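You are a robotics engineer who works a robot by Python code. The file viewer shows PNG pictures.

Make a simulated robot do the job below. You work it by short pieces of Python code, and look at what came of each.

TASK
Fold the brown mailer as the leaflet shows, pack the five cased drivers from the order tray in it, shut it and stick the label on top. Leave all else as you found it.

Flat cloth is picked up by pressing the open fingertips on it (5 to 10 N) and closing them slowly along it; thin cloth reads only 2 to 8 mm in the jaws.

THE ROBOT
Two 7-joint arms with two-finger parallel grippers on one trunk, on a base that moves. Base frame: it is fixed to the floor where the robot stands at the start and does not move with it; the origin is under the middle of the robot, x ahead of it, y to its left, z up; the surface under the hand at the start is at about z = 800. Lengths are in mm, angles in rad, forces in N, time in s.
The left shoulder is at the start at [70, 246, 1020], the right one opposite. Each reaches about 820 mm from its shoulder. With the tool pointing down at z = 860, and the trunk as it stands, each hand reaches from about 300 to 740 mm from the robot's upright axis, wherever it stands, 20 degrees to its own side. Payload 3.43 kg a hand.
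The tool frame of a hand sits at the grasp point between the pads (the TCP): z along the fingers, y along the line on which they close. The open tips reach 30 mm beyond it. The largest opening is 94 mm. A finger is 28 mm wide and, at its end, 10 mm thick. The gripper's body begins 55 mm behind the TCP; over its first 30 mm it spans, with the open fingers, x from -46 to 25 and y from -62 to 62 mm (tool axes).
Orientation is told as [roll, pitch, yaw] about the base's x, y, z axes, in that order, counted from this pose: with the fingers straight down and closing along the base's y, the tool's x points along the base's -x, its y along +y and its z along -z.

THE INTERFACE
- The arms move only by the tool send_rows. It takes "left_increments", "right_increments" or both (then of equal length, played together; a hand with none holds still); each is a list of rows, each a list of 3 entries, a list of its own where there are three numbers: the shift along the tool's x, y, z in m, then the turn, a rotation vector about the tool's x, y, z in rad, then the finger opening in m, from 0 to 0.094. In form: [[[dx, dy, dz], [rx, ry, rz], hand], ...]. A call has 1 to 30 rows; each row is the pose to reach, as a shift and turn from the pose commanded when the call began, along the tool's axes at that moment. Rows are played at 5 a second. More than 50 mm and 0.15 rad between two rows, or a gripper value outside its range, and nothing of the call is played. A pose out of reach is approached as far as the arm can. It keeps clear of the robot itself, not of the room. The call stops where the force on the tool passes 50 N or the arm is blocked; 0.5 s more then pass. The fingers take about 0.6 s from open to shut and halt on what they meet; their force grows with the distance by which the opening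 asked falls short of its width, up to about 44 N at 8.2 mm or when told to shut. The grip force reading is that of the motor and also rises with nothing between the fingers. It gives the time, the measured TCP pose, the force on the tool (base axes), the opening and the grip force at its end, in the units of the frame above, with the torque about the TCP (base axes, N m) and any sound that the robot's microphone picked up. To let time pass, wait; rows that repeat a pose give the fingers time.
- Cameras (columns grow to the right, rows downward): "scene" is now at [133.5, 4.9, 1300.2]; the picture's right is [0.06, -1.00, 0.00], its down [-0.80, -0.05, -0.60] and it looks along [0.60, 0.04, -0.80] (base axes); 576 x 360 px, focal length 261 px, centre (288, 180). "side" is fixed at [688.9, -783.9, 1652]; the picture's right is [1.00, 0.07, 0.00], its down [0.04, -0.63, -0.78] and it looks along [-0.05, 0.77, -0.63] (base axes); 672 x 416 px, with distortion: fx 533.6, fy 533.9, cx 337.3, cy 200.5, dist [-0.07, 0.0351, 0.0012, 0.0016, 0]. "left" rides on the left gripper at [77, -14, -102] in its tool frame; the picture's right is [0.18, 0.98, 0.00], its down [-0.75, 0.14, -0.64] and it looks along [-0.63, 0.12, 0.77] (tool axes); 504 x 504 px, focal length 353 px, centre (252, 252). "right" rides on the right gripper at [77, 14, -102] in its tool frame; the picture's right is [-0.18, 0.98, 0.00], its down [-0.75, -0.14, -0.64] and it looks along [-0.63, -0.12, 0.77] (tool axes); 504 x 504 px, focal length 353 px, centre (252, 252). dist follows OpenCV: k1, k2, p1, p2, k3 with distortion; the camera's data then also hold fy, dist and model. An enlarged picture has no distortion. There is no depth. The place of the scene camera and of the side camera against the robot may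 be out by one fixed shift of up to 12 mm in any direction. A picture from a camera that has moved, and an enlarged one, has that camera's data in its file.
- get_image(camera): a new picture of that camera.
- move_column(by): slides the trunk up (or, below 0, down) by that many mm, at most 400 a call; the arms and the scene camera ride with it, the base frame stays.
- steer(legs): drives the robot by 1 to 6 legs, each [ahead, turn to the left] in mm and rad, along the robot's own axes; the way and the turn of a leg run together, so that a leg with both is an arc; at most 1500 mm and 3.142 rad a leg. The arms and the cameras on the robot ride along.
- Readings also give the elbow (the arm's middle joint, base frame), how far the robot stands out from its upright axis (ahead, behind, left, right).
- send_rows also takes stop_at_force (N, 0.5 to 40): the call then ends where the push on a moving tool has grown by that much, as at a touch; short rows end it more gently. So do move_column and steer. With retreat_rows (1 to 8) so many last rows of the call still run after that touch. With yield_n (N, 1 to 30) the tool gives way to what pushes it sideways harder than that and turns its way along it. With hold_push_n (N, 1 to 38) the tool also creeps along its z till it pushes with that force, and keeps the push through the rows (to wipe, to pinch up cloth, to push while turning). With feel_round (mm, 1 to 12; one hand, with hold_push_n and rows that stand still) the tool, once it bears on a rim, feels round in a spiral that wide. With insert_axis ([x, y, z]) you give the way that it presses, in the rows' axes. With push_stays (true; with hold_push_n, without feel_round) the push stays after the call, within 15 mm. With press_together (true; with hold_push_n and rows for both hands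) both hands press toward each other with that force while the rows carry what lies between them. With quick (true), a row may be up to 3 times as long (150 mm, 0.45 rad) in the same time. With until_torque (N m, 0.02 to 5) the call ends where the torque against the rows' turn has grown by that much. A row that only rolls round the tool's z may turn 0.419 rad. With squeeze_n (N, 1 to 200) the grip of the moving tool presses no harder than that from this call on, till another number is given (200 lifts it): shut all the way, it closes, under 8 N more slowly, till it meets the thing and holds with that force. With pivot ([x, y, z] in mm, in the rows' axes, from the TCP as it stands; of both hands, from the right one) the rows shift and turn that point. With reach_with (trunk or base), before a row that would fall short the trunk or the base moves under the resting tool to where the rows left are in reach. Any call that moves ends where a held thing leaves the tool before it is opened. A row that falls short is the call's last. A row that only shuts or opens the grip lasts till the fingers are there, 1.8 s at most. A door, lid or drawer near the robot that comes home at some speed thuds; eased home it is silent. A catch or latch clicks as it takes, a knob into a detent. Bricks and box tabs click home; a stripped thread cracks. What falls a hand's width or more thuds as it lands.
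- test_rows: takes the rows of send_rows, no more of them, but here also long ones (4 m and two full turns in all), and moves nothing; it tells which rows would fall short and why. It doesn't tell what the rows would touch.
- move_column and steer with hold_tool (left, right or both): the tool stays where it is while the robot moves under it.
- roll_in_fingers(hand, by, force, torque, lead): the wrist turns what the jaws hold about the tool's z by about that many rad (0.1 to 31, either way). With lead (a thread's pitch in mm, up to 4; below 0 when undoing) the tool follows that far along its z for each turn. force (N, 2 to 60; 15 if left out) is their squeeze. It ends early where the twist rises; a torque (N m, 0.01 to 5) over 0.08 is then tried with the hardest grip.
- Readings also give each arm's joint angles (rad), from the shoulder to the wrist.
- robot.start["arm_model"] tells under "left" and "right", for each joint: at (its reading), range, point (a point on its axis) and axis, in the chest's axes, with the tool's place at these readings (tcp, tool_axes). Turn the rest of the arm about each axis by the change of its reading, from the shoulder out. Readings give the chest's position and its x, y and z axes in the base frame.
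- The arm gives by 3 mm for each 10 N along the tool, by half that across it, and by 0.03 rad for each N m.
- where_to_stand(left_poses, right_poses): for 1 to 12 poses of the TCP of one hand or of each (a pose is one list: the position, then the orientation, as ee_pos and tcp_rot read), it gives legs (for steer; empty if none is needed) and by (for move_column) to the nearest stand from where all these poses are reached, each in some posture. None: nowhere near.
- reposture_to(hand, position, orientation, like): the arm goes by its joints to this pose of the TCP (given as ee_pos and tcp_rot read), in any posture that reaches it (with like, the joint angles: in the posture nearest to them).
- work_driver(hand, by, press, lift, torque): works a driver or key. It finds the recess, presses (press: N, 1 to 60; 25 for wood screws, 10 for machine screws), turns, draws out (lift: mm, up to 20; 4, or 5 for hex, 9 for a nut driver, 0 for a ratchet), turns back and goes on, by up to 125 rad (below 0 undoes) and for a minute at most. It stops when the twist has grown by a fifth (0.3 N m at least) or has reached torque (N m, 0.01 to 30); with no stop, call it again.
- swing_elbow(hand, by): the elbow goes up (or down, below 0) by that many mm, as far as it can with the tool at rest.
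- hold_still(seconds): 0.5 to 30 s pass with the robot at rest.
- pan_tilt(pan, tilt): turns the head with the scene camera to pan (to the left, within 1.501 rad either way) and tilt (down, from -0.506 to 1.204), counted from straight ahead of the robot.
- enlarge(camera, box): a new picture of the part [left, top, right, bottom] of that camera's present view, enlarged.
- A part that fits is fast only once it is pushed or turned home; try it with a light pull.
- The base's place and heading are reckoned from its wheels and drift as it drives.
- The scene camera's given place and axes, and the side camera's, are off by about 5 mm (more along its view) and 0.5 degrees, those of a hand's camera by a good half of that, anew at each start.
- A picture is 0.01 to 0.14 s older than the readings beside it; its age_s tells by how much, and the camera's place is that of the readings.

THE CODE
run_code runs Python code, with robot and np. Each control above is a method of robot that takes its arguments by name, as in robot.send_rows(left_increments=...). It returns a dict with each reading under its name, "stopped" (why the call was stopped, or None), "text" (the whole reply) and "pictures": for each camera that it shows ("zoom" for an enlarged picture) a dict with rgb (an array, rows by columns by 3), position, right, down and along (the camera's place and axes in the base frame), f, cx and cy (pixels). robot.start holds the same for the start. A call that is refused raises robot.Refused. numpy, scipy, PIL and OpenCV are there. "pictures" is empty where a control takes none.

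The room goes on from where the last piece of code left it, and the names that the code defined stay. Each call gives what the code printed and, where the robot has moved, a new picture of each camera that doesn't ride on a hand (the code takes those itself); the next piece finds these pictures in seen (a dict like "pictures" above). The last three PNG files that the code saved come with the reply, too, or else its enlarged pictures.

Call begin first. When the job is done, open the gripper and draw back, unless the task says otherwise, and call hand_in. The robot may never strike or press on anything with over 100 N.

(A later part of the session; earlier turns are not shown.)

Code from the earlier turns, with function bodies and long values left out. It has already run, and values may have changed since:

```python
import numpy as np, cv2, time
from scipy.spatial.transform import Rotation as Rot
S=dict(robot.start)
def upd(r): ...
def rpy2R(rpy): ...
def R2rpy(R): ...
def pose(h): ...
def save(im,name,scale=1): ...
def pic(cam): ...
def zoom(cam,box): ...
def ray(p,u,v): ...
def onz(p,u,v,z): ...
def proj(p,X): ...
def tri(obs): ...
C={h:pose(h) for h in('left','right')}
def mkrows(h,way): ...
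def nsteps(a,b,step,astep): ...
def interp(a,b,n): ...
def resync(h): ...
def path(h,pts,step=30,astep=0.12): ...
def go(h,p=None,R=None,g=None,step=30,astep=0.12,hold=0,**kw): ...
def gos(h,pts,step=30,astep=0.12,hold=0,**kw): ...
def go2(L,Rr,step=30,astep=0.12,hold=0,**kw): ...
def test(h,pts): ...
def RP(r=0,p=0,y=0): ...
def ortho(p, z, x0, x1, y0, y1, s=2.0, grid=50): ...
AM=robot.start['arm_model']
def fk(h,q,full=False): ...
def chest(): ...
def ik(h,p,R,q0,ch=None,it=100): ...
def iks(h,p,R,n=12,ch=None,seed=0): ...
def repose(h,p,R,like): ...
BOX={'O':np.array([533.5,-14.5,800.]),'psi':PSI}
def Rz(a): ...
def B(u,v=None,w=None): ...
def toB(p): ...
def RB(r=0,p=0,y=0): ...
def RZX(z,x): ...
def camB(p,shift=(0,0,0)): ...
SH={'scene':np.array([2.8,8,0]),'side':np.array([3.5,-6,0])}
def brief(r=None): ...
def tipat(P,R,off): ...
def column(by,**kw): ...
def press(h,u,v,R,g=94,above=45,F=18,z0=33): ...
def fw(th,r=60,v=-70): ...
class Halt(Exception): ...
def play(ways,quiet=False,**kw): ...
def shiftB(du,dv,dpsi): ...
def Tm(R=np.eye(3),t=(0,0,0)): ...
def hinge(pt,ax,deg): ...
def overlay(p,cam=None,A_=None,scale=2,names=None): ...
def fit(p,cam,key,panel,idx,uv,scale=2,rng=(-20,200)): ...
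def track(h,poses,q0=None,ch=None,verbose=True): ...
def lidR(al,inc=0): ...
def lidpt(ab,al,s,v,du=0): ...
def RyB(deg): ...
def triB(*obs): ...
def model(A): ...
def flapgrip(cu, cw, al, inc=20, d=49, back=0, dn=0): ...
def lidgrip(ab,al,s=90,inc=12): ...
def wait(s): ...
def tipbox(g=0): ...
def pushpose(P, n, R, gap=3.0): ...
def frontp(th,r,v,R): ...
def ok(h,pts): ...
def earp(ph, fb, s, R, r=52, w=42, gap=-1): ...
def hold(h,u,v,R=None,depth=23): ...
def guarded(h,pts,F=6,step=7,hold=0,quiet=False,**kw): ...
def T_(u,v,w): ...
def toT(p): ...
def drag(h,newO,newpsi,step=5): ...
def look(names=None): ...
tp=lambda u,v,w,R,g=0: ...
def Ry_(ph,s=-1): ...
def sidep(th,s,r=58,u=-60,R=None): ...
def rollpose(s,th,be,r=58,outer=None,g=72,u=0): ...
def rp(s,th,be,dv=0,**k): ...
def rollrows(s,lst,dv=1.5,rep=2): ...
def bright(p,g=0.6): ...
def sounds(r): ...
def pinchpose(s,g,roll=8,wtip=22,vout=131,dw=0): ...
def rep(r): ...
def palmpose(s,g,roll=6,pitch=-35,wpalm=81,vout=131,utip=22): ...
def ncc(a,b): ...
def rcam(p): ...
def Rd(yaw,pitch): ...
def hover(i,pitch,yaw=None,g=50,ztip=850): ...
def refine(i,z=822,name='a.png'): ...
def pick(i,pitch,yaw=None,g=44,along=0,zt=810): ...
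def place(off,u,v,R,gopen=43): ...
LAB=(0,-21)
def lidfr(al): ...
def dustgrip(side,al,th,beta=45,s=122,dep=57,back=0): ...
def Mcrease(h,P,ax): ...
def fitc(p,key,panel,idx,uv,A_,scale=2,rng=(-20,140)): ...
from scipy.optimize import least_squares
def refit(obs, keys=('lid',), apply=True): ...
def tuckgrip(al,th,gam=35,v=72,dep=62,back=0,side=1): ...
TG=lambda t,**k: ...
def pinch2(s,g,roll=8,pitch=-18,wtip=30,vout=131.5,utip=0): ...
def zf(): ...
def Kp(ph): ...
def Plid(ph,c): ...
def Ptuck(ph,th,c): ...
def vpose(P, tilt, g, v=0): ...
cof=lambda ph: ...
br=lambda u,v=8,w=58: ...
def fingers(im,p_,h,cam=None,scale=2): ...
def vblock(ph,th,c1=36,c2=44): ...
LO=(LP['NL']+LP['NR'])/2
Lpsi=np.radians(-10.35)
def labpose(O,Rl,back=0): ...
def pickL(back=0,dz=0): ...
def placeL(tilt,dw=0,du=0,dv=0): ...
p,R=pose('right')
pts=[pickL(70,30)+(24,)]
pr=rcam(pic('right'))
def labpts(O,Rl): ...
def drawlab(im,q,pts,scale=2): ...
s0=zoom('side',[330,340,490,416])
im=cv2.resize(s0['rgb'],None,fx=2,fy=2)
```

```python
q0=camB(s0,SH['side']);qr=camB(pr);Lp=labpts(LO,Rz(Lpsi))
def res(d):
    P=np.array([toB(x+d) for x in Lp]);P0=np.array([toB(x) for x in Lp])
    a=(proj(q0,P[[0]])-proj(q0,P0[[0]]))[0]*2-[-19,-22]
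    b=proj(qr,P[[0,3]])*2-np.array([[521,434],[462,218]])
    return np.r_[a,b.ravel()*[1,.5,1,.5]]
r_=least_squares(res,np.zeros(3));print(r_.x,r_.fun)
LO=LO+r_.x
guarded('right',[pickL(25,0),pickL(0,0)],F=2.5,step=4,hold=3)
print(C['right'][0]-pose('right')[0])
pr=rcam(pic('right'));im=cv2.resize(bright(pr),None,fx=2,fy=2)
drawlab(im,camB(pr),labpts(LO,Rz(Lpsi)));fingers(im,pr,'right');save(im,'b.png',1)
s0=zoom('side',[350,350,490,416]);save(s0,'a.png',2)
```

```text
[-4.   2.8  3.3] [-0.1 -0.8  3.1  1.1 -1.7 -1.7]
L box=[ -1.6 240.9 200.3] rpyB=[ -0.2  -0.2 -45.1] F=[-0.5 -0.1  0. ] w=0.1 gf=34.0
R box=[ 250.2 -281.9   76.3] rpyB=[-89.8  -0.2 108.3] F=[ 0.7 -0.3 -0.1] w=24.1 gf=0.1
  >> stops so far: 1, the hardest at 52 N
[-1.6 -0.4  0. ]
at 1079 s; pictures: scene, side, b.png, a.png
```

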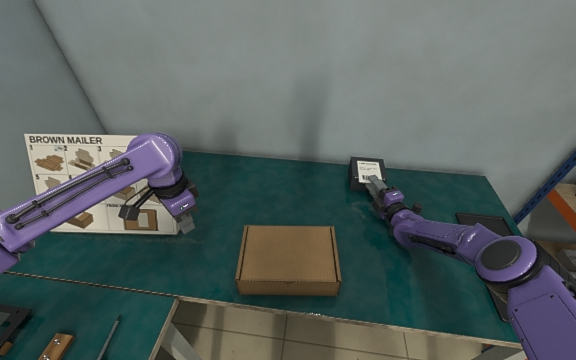

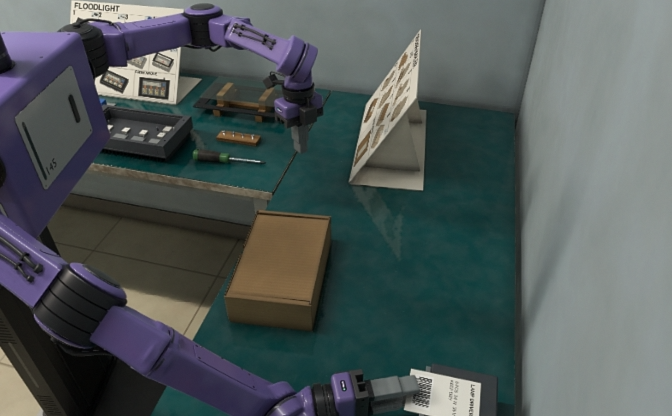

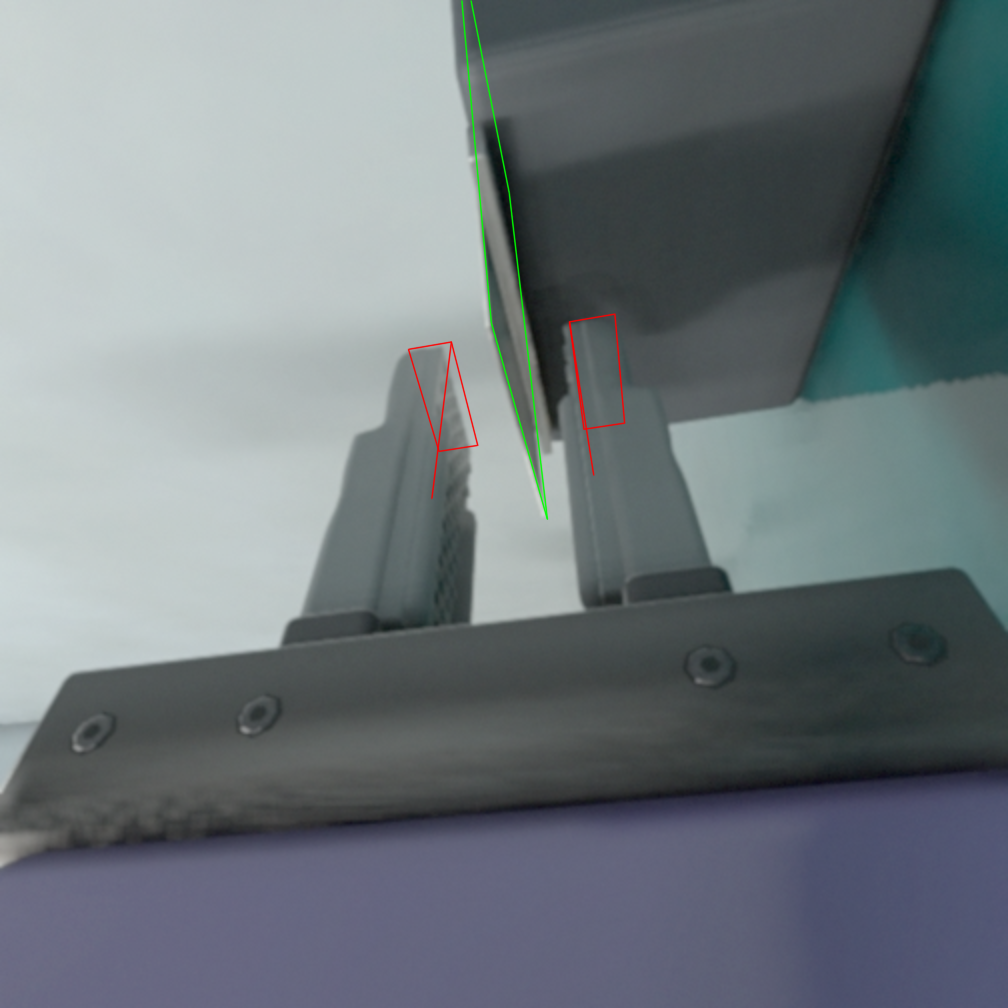

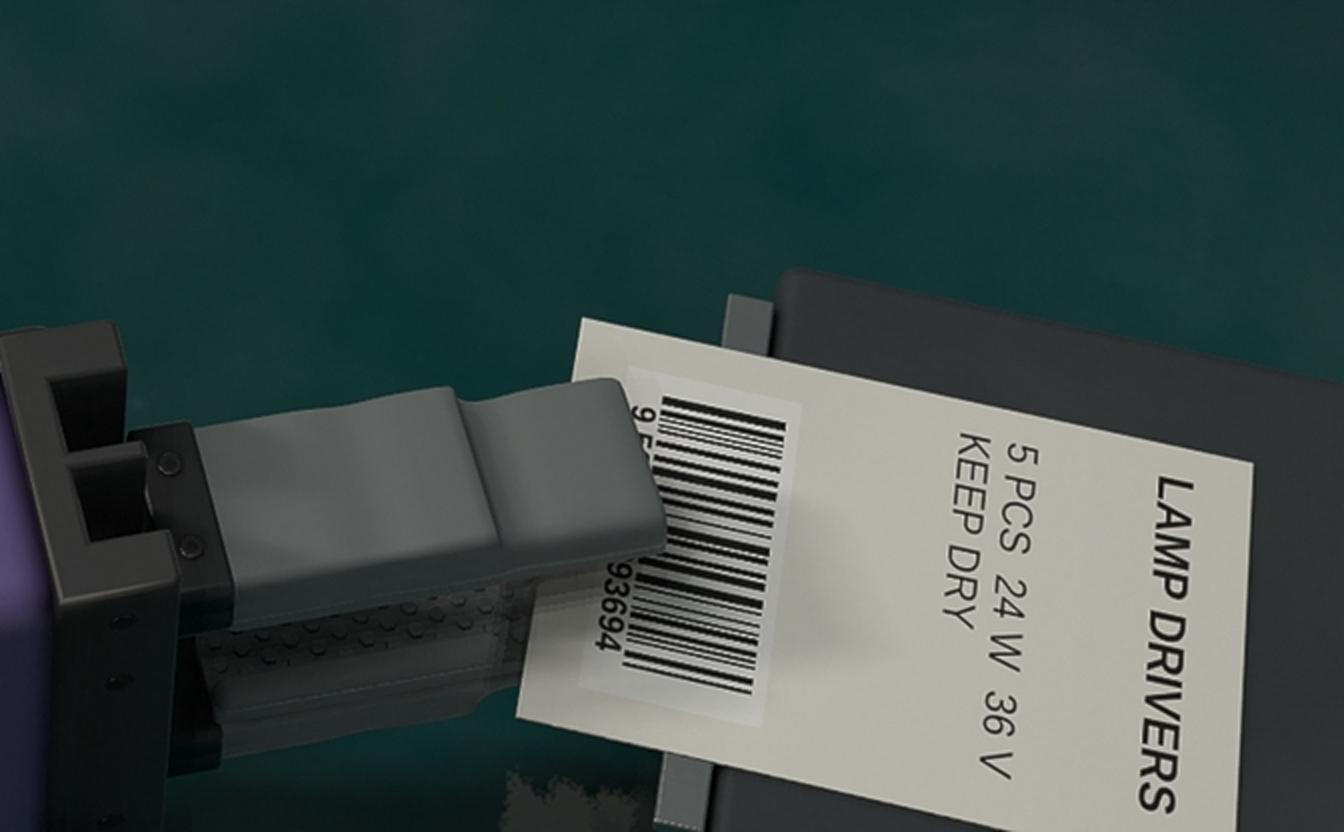

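```python
r=go('right',g=12,hold=3,quiet=True)
r=go('right',g=0,hold=7,squeeze_n=25,quiet=True);rep(r)
pg,Rg=pose('right');Rlab_t=Rg.T@Rz(Lpsi);Olab_t=Rg.T@(LO-pg);print(Olab_t)
a=zoom('side',[350,350,490,416])['rgb']
r=gos('right',[pickL(6,2),pickL(14,6)],step=2,hold=2,stop_at_force=8);rep(r)
b=zoom('side',[350,350,490,416])['rgb']
save(np.vstack([a,b]),'a.png',1.4);save(bright(pic('right')),'b.png',1.5)
```

```text
0.1 33.9 | 0.0 16.7 [ -1.5 240.9 200.3] [ 250.5 -281.8   76.5] [-0.7, -0.1, -0.1] [-0.8, -0.8, -0.5] [-0.01, 0.01, 0.03] [-0.01, 0.03, -0.02] []
[-5.5  0.2 16.3]
L box=[ -1.6 240.9 200.3] rpyB=[ -0.2  -0.2 -45.1] F=[ 0.1  0.1 -0.2] w=0.1 gf=33.8
R box=[ 236.2 -279.4   82.7] rpyB=[-89.8  -0.2 108.3] F=[-0.6 -0.2 -0.4] w=0.0 gf=17.5
  >> stops so far: 1, the hardest at 52 N
0.1 33.8 | 0.0 17.5 [ -1.6 240.9 200.3] [ 236.2 -279.4   82.7] [0.1, 0.1, -0.2] [-0.6, -0.2, -0.4] [0.0, 0.01, -0.01] [0.01, 0.0, 0.0] []
at 1084 s; pictures: scene, side, a.png, b.png
```

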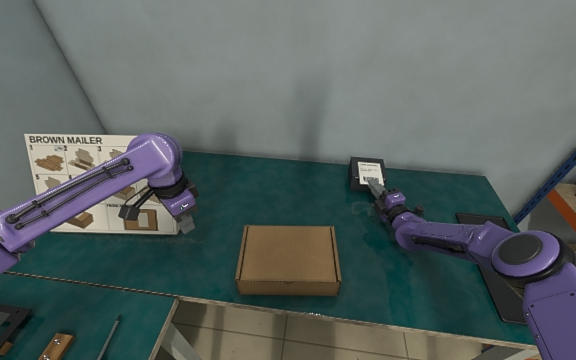

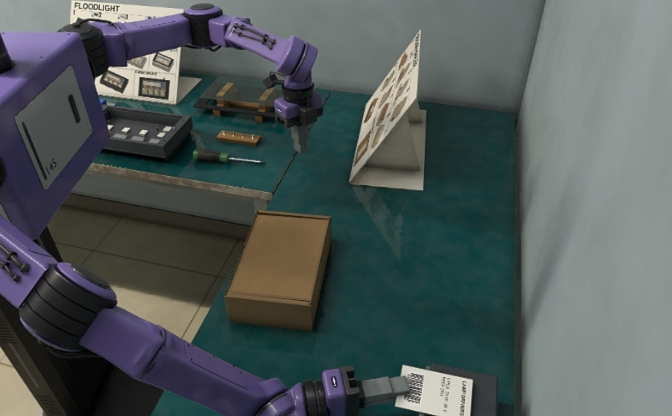

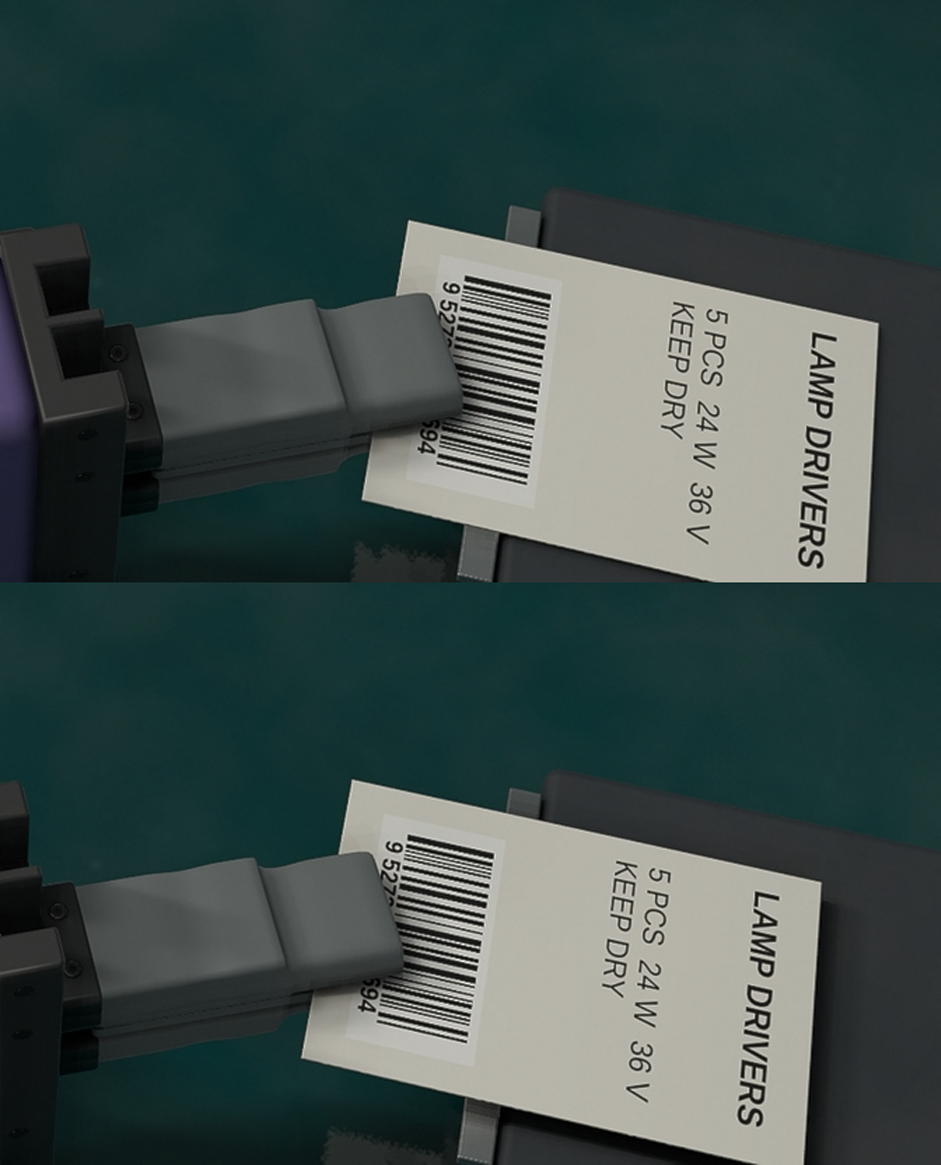

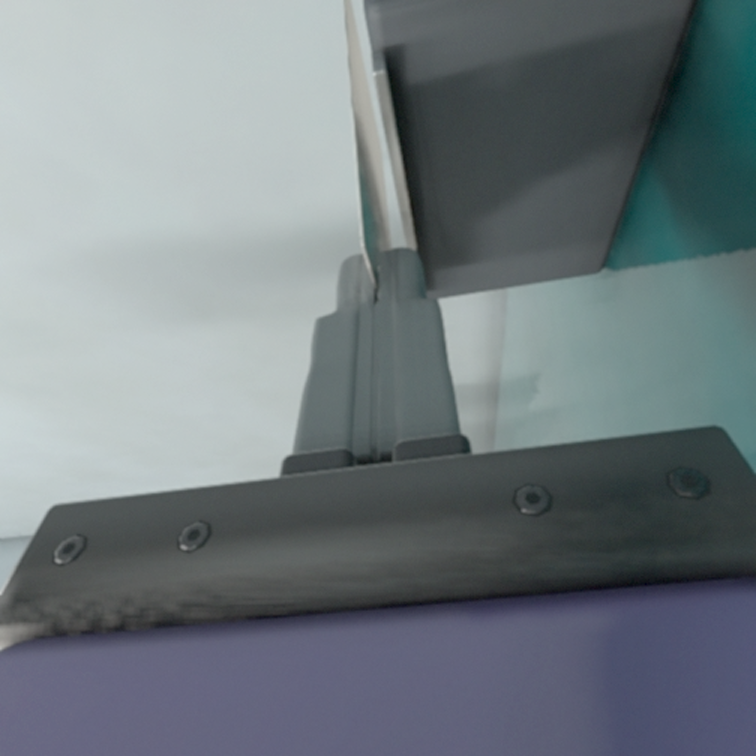

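```python
shiftB(1.0,0.3,0)
def labto(tilt,dw=0,du=0,dv=0,dpsi=0):
    Rl=Rz(BOX['psi']+np.radians(dpsi))@Rot.from_rotvec([0,np.radians(tilt),0]).as_matrix()
    O=B(LAB[0]+57.6+du,LAB[1]+dv,78+dw)-Rl@np.array([115.3,0,0])
    R=Rl@Rlab_t.T
    return O-R@Olab_t,R
pts=[pickL(50,50),pickL(160,75)]
ok('right',pts+[labto(3,60,0,-120),labto(5,40)])
gos('right',pts,step=15,quiet=True)
print(S['right_joint angles'],S['right_elbow'])
gos('right',[labto(3,60,0,-130),labto(7,35)],step=15,hold=3)
print(S['right_joint angles'],S['right_elbow'],C['right'][0]-pose('right')[0])
def heldlab():
    p,R=pose('right');return labpts(p+R@Olab_t,R@Rlab_t)
s0=zoom('side',[205,190,345,325]);im=overlay(s0,'side',names=['lid','front']);drawlab(im,camB(s0,SH['side']),heldlab());save(im,'a.png',1)
s1=zoom('scene',[220,205,360,300]);im=overlay(s1,'scene',names=['lid','front']);drawlab(im,camB(s1,SH['scene']),heldlab());save(im,'b.png',1)
save(bright(pic('right')),'c.png',1.5)
```

```text
[1.77, 1.011, 0.586, 1.838, -1.279, 1.122, -2.351] [238.9, -482.9, 1200.1]
L box=[ -2.7 240.3 200.7] rpyB=[ -0.2  -0.2 -45.1] F=[ 0.1  0.  -0.3] w=0.1 gf=33.6
R box=[-70.5 -30.1 129.2] rpyB=[-83.4  -3.2 114.8] F=[-0.3 -0.4  0. ] w=0.0 gf=17.1
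  >> stops so far: 1, the hardest at 52 N
[1.527, 0.541, 0.78, 2.192, -1.065, 1.712, -3.014] [327.6, -378.6, 1154.4] [ 1.2 -2.9 -0.4]
at 1092 s; pictures: scene, side, a.png, b.png, c.png
```

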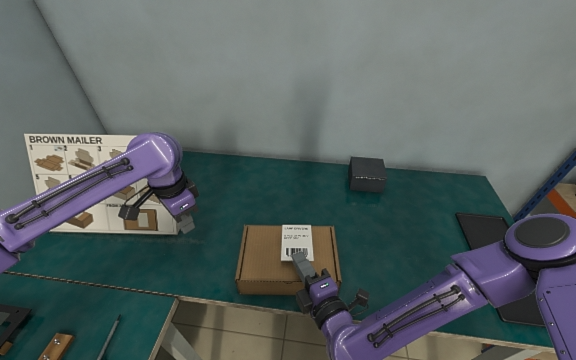

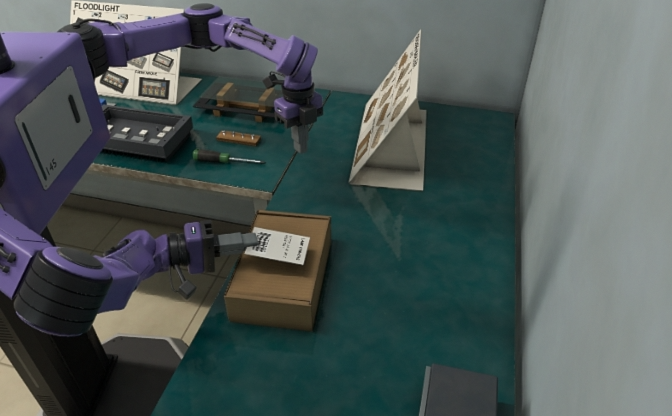

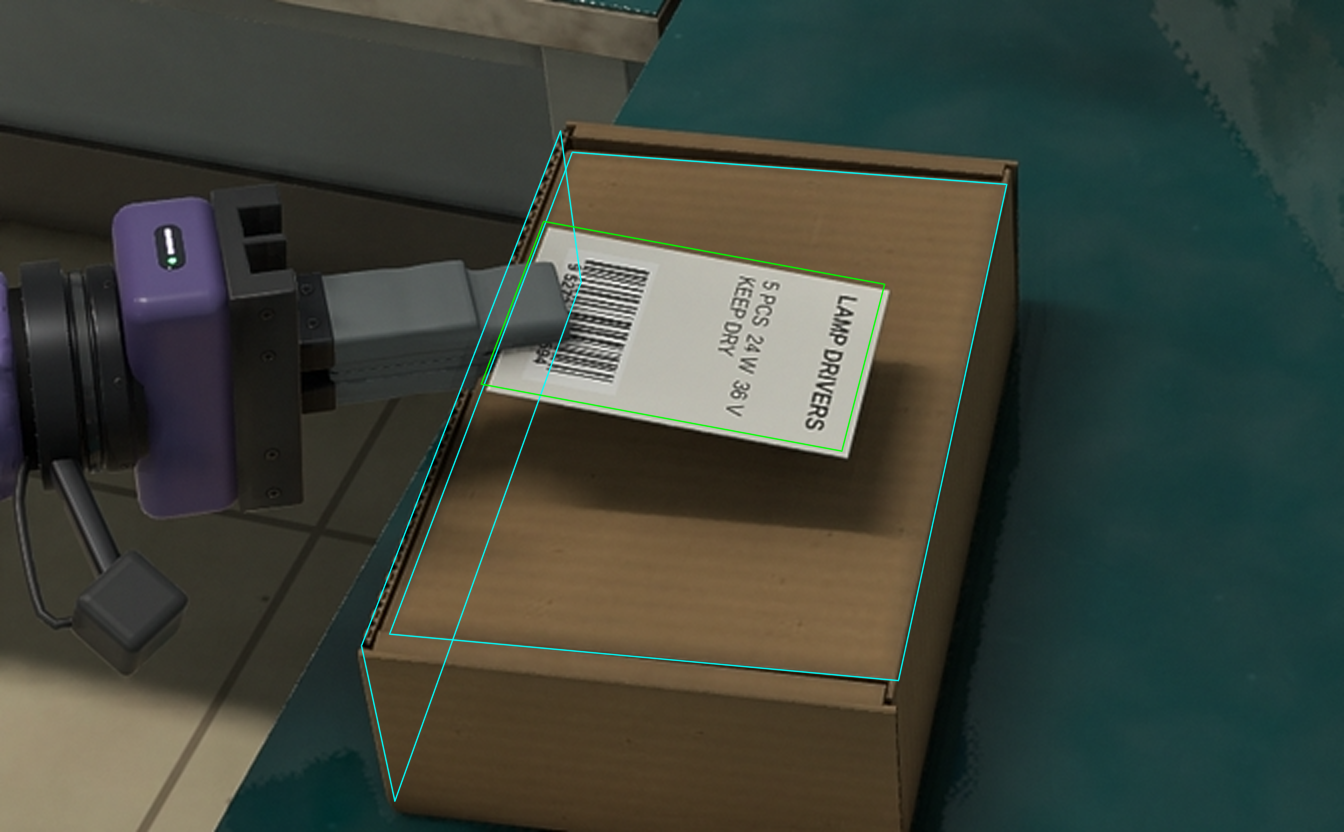

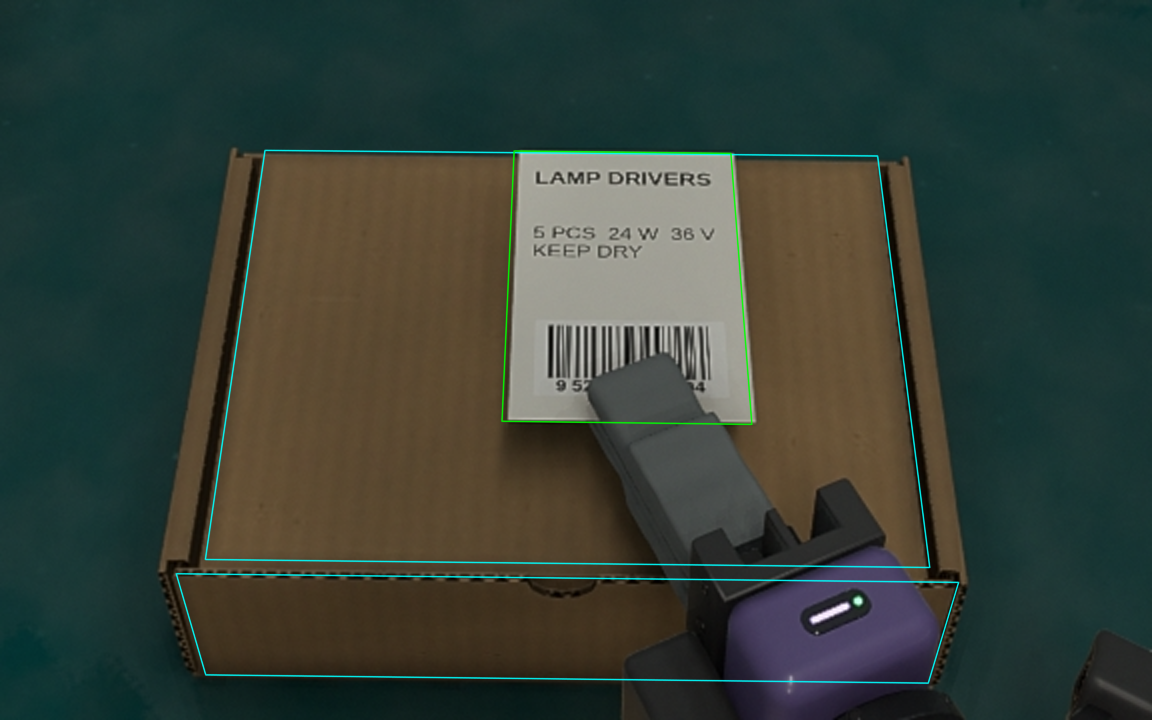

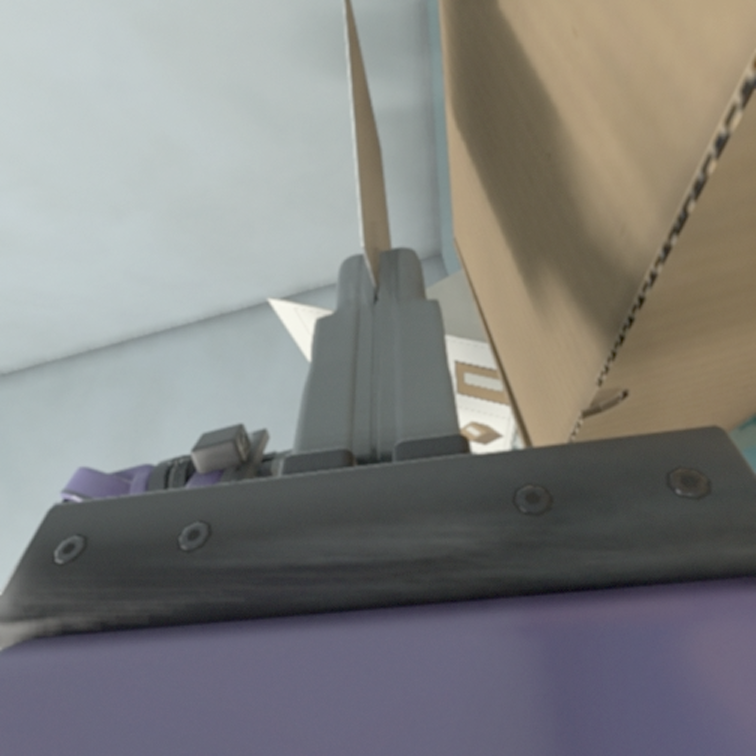

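```python
r=upd(robot.swing_elbow(hand='right',by=75));C['right']=pose('right');print(S['right_joint angles'],S['right_elbow'])
ok('right',[labto(8,20),labto(8,0)])
guarded('right',[labto(8,25),labto(8,9)],F=3,step=5,hold=3)
print(S['right_joint angles'],S['right_elbow'],C['right'][0]-pose('right')[0])
s0=zoom('side',[225,220,325,300]);im=overlay(s0,'side',names=['lid','front']);drawlab(im,camB(s0,SH['side']),heldlab());save(im,'a.png',1)
s1=zoom('scene',[230,215,350,295]);im=overlay(s1,'scene',names=['lid','front']);drawlab(im,camB(s1,SH['scene']),heldlab());save(im,'b.png',1)
save(bright(pic('right')),'c.png',1.5)
print([toB(x) for x in heldlab()])
```

```text
[1.81, 0.197, 0.517, 2.196, -0.929, 1.927, -2.768] [356.9, -287.9, 1231.1]
L box=[ -2.6 240.7 200.3] rpyB=[ -0.2  -0.2 -45.1] F=[0.1 0.3 0. ] w=0.1 gf=34.5
R box=[-67.  -34.8 103.8] rpyB=[-82.6  -3.5 114.8] F=[ 1.2 -0.3  0.2] w=0.0 gf=17.2
  >> stops so far: 1, the hardest at 52 N
[1.754, 0.182, 0.487, 2.138, -0.948, 1.918, -2.731] [356.1, -284.9, 1211.6] [-1.8  2.   1.2]
[array([-54.6,  15.7, 101.8]), array([59.6, 15.4, 85.8]), array([ 59.4, -61.8,  85.9]), array([-54.7, -61.5, 101.9])]
at 1096 s; pictures: scene, side, a.png, b.png, c.png
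```

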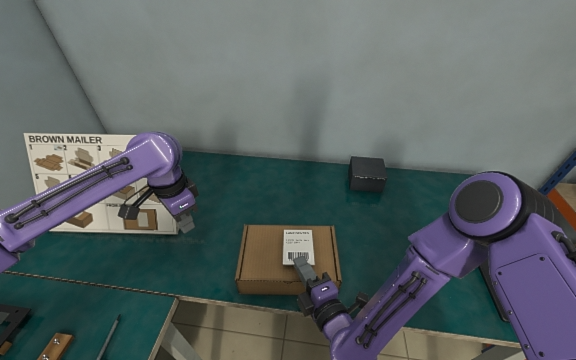

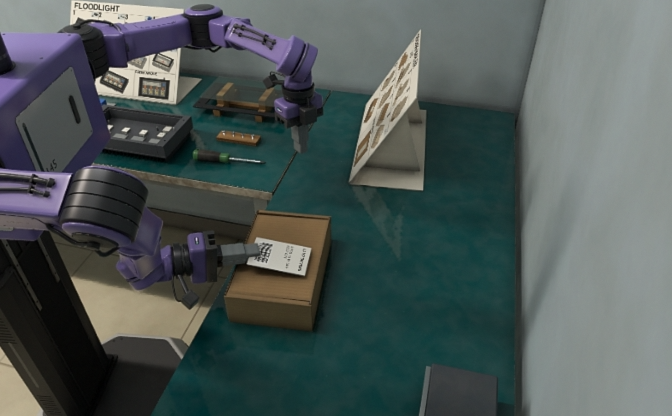

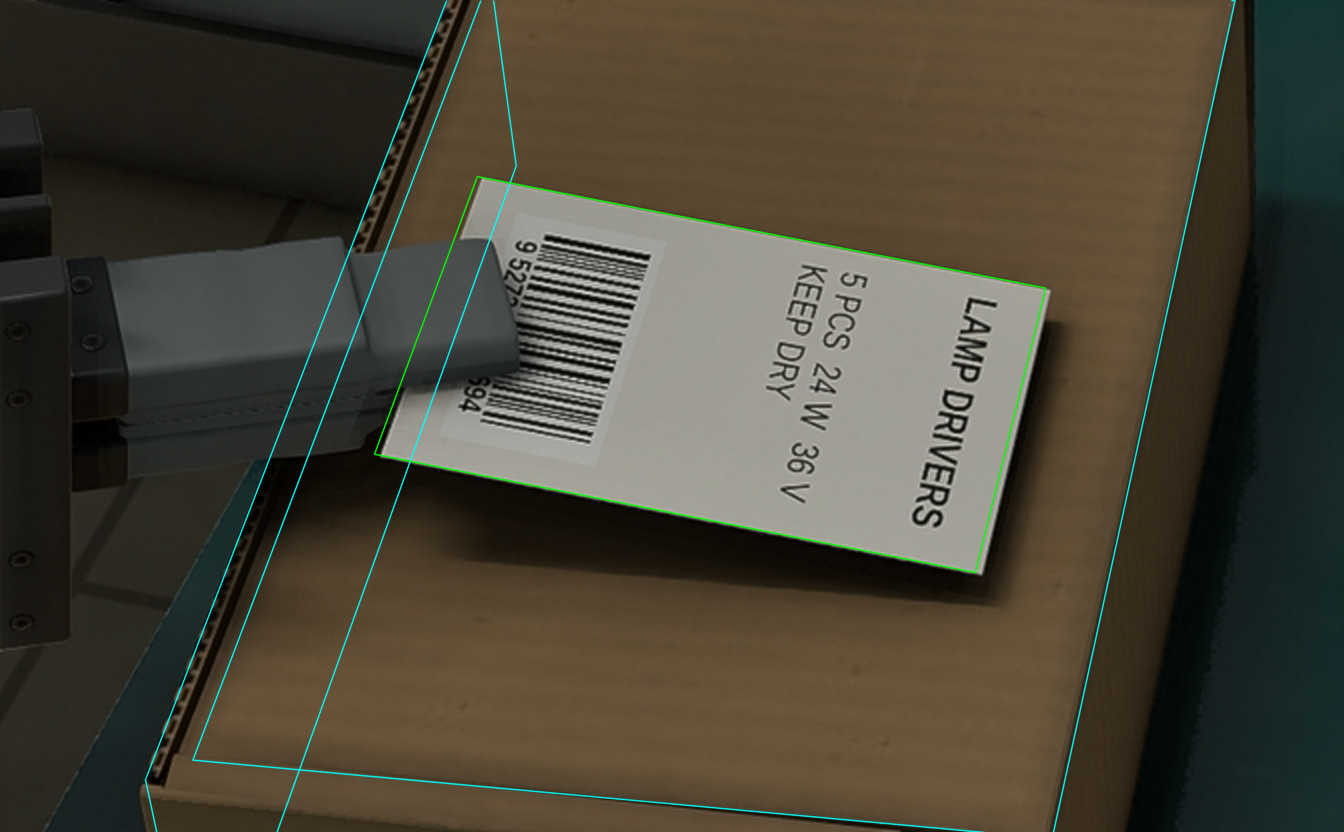

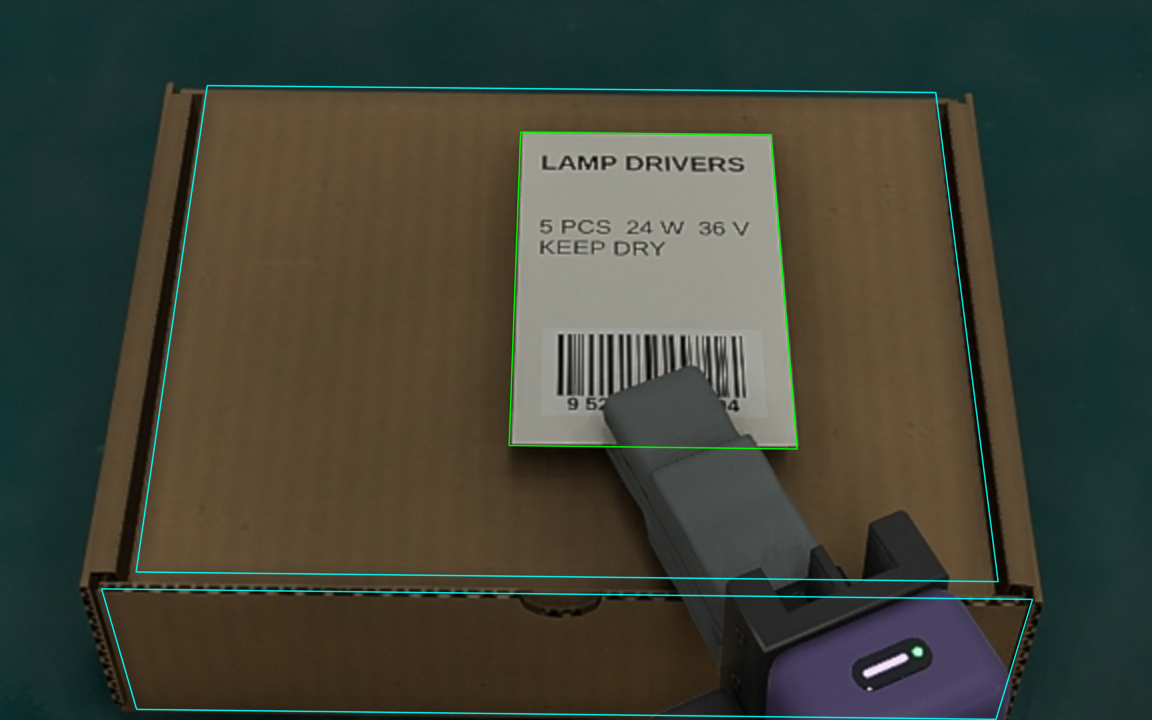

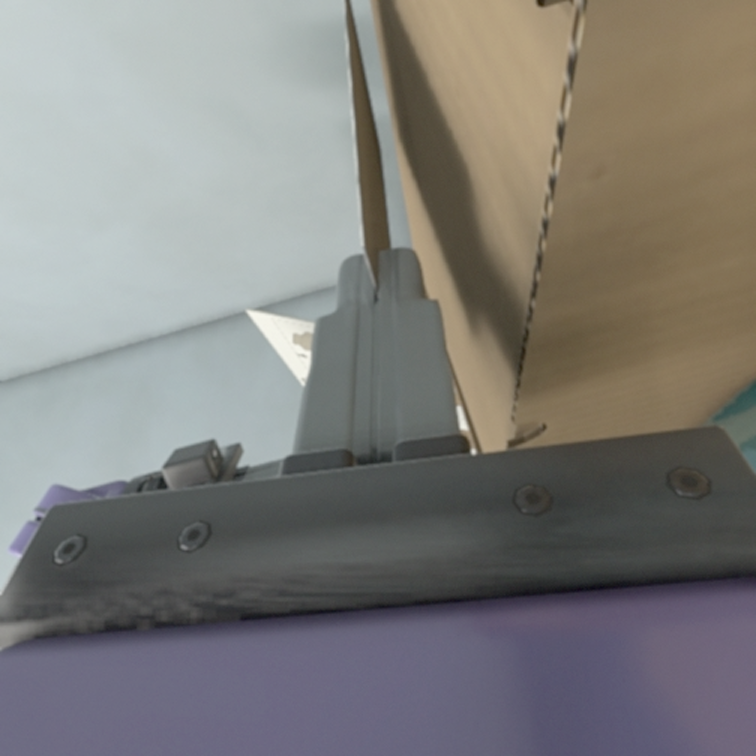

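```python
Rp=RB(0,0,-90)
pts=[(B(45,100,170),Rp,0),(B(47,-21,150),Rp,0),(B(47,-21,128),)]
ok('left',pts+[(B(47,-21,104),)])
gos('left',pts,step=20,hold=1,quiet=True)
guarded('right',[labto(8,5,-2,1.5)],F=3,step=2,hold=3,quiet=True)
L_=np.array([toB(x) for x in heldlab()]);print(L_)
du=-2+(56.5-L_[1:3,0].mean());dv=1.5+(-21-L_[:,1].mean());print(du,dv)
r=gos('right',[labto(8,2.5,du,dv),labto(8,0.5,du,dv)],step=1.5,hold=3,stop_at_force=2.5);rep(r)
print(np.array([toB(x) for x in heldlab()]))
s0=zoom('side',[225,210,335,300]);im=overlay(s0,'side',names=['lid','front']);drawlab(im,camB(s0,SH['side']),heldlab());fingers(im,s0,'left','side');save(im,'a.png',1)
save(bright(zoom('right',[150,0,400,250])),'c.png',1.5)
save(bright(pic('left')),'b.png',1.5)
```

```text
[[-57.9  16.1  98.4]
 [ 56.3  15.8  82.4]
 [ 56.1 -61.4  82.5]
 [-58.1 -61.1  98.5]]
-1.6916041514499867 3.1630313393487697
L box=[ 47.6 -19.2 129.5] rpyB=[ -0.1   0.  -89.7] F=[0.6 0.2 0.8] w=0.1 gf=34.0
R box=[-68.6 -32.   94.9] rpyB=[-82.7  -3.5 114.7] F=[-0.8 -0.3  0.2] w=0.0 gf=17.0
  >> stops so far: 1, the hardest at 52 N
0.1 34.0 | 0.0 17.0 [ 47.6 -19.2 129.5] [-68.6 -32.   94.9] [0.6, 0.2, 0.8] [-0.8, -0.3, 0.2] [0.0, 0.01, -0.03] [-0.01, 0.0, -0.01] []
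[[-56.1  18.5  93. ]
 [ 58.1  17.9  77.2]
 [ 57.7 -59.3  77.2]
 [-56.5 -58.7  93. ]]
at 1103 s; pictures: scene, side, a.png, c.png, b.png
```

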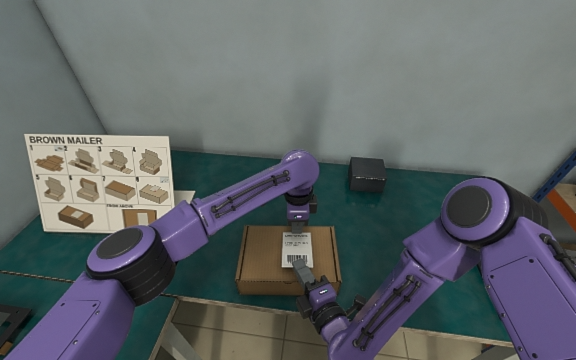

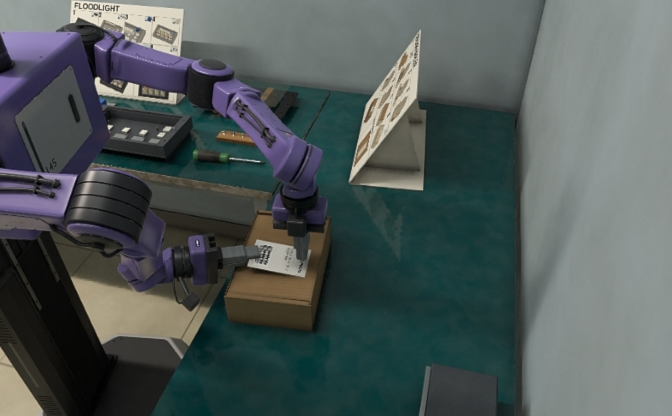

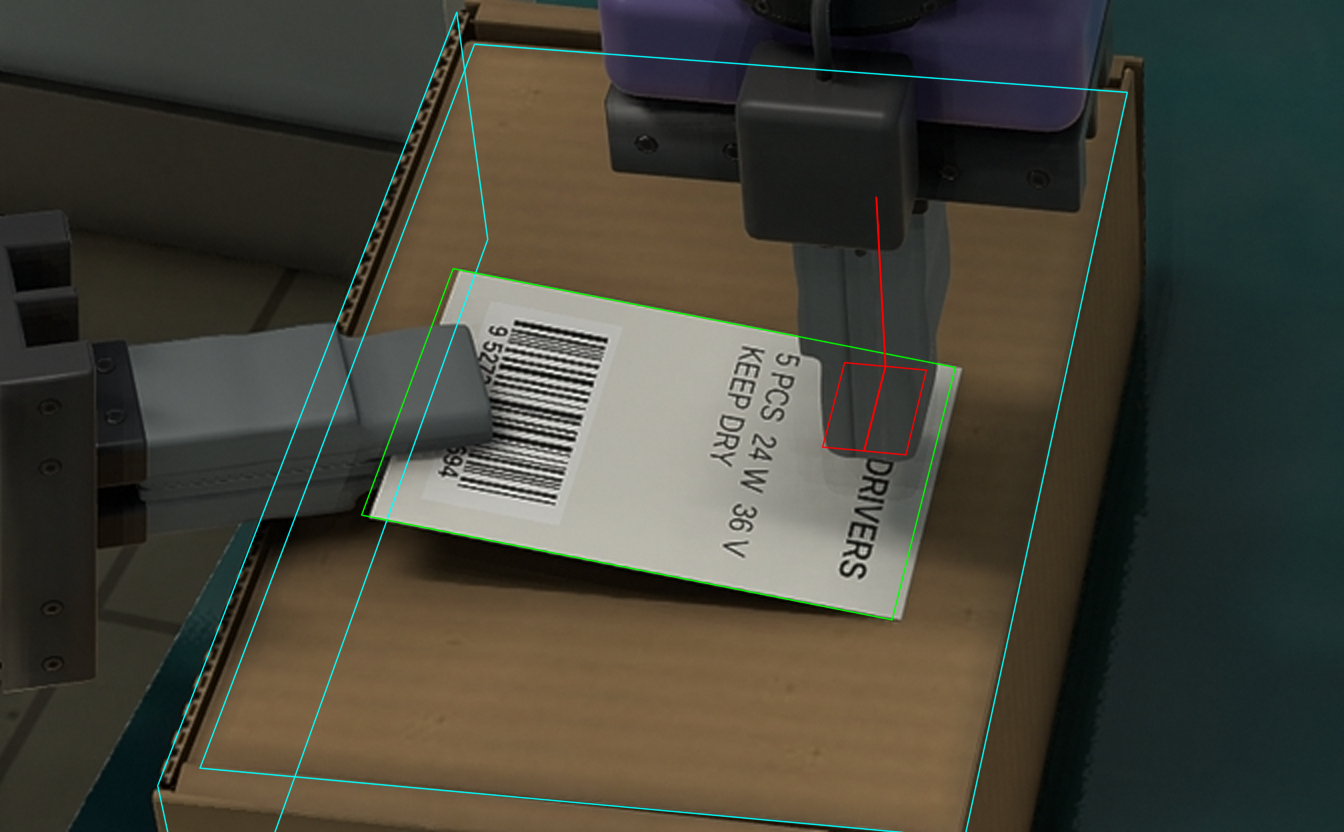

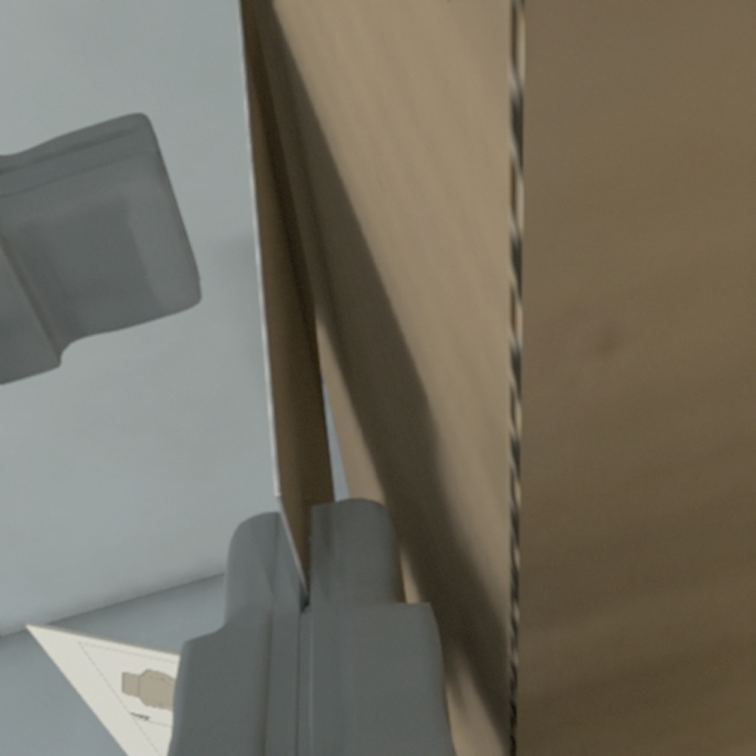

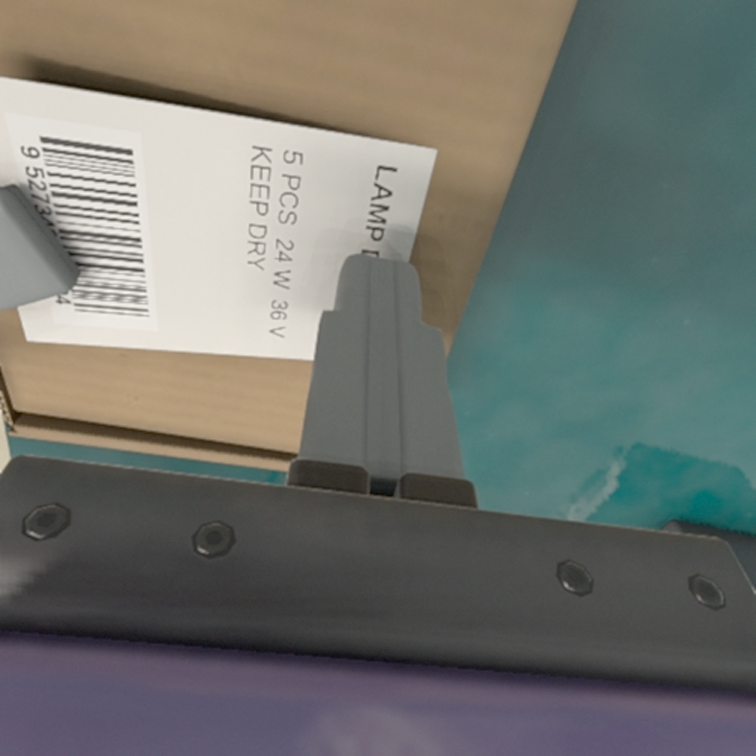

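```python
go('left',B(50,-21,118),step=5,hold=1,quiet=True)
r=go('left',B(50,-21,102),step=1.5,stop_at_force=2);rep(r)
r=go('left',C['left'][0]+[0,0,-2],step=1,hold=2,quiet=True);rep(r)
p,R=C['right']
r=go('right',p+[0,0,1],R,5,hold=4,quiet=True,squeeze_n=200);rep(r)
a=bright(zoom('right',[150,0,400,250]))
d=Rz(BOX['psi'])@np.array([-1,-0.2,0.05])
r=go('right',p+[0,0,1]+d*34,R,step=3,hold=2,quiet=True);rep(r)
save(np.hstack([a,bright(zoom('right',[150,0,400,250]))]),'c.png',1.3)
s0=zoom('side',[225,210,335,300]);save(s0,'a.png',2)
```

```text
L box=[ 50.6 -18.8 109.7] rpyB=[ -0.1   0.  -89.7] F=[-0.6  0.9  0.9] w=0.1 gf=34.6
R box=[-68.5 -32.   94.9] rpyB=[-82.6  -3.4 114.9] F=[-0.2 -0.  -0.4] w=0.0 gf=17.4
  >> stops so far: 1, the hardest at 52 N
  >> stopped in row 8 (left hand): the force on the tool changed by as much as was asked; the commanded pose now lies on the row's line, as far along as the tool got
0.1 34.6 | 0.0 17.4 [ 50.6 -18.8 109.7] [-68.5 -32.   94.9] [-0.5, 0.9, 0.9] [-0.2, 0.0, -0.4] [0.01, 0.04, -0.02] [0.01, -0.05, 0.0] []
0.1 34.2 | 0.0 17.7 [ 50.2 -18.8 109.3] [-68.7 -32.   94.9] [2.2, 0.2, 5.0] [-0.9, -0.4, -0.1] [0.01, 0.0, -0.01] [-0.02, -0.04, -0.02] []
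0.1 34.1 | 4.4 0.2 [ 50.9 -20.5 110.5] [-68.8 -31.1  96.4] [0.9, 0.5, 5.0] [-0.7, -0.2, -0.9] [-0.02, 0.01, 0.0] [-0.02, 0.0, -0.01] []
0.1 33.8 | 4.3 0.1 [ 49.1 -20.9 108.5] [-103.   -37.8   98. ] [-0.5, -0.1, 0.9] [0.1, -0.5, 0.0] [-0.02, -0.01, 0.02] [0.02, -0.02, 0.02] []
at 1111 s; pictures: scene, side, c.png, a.png
```

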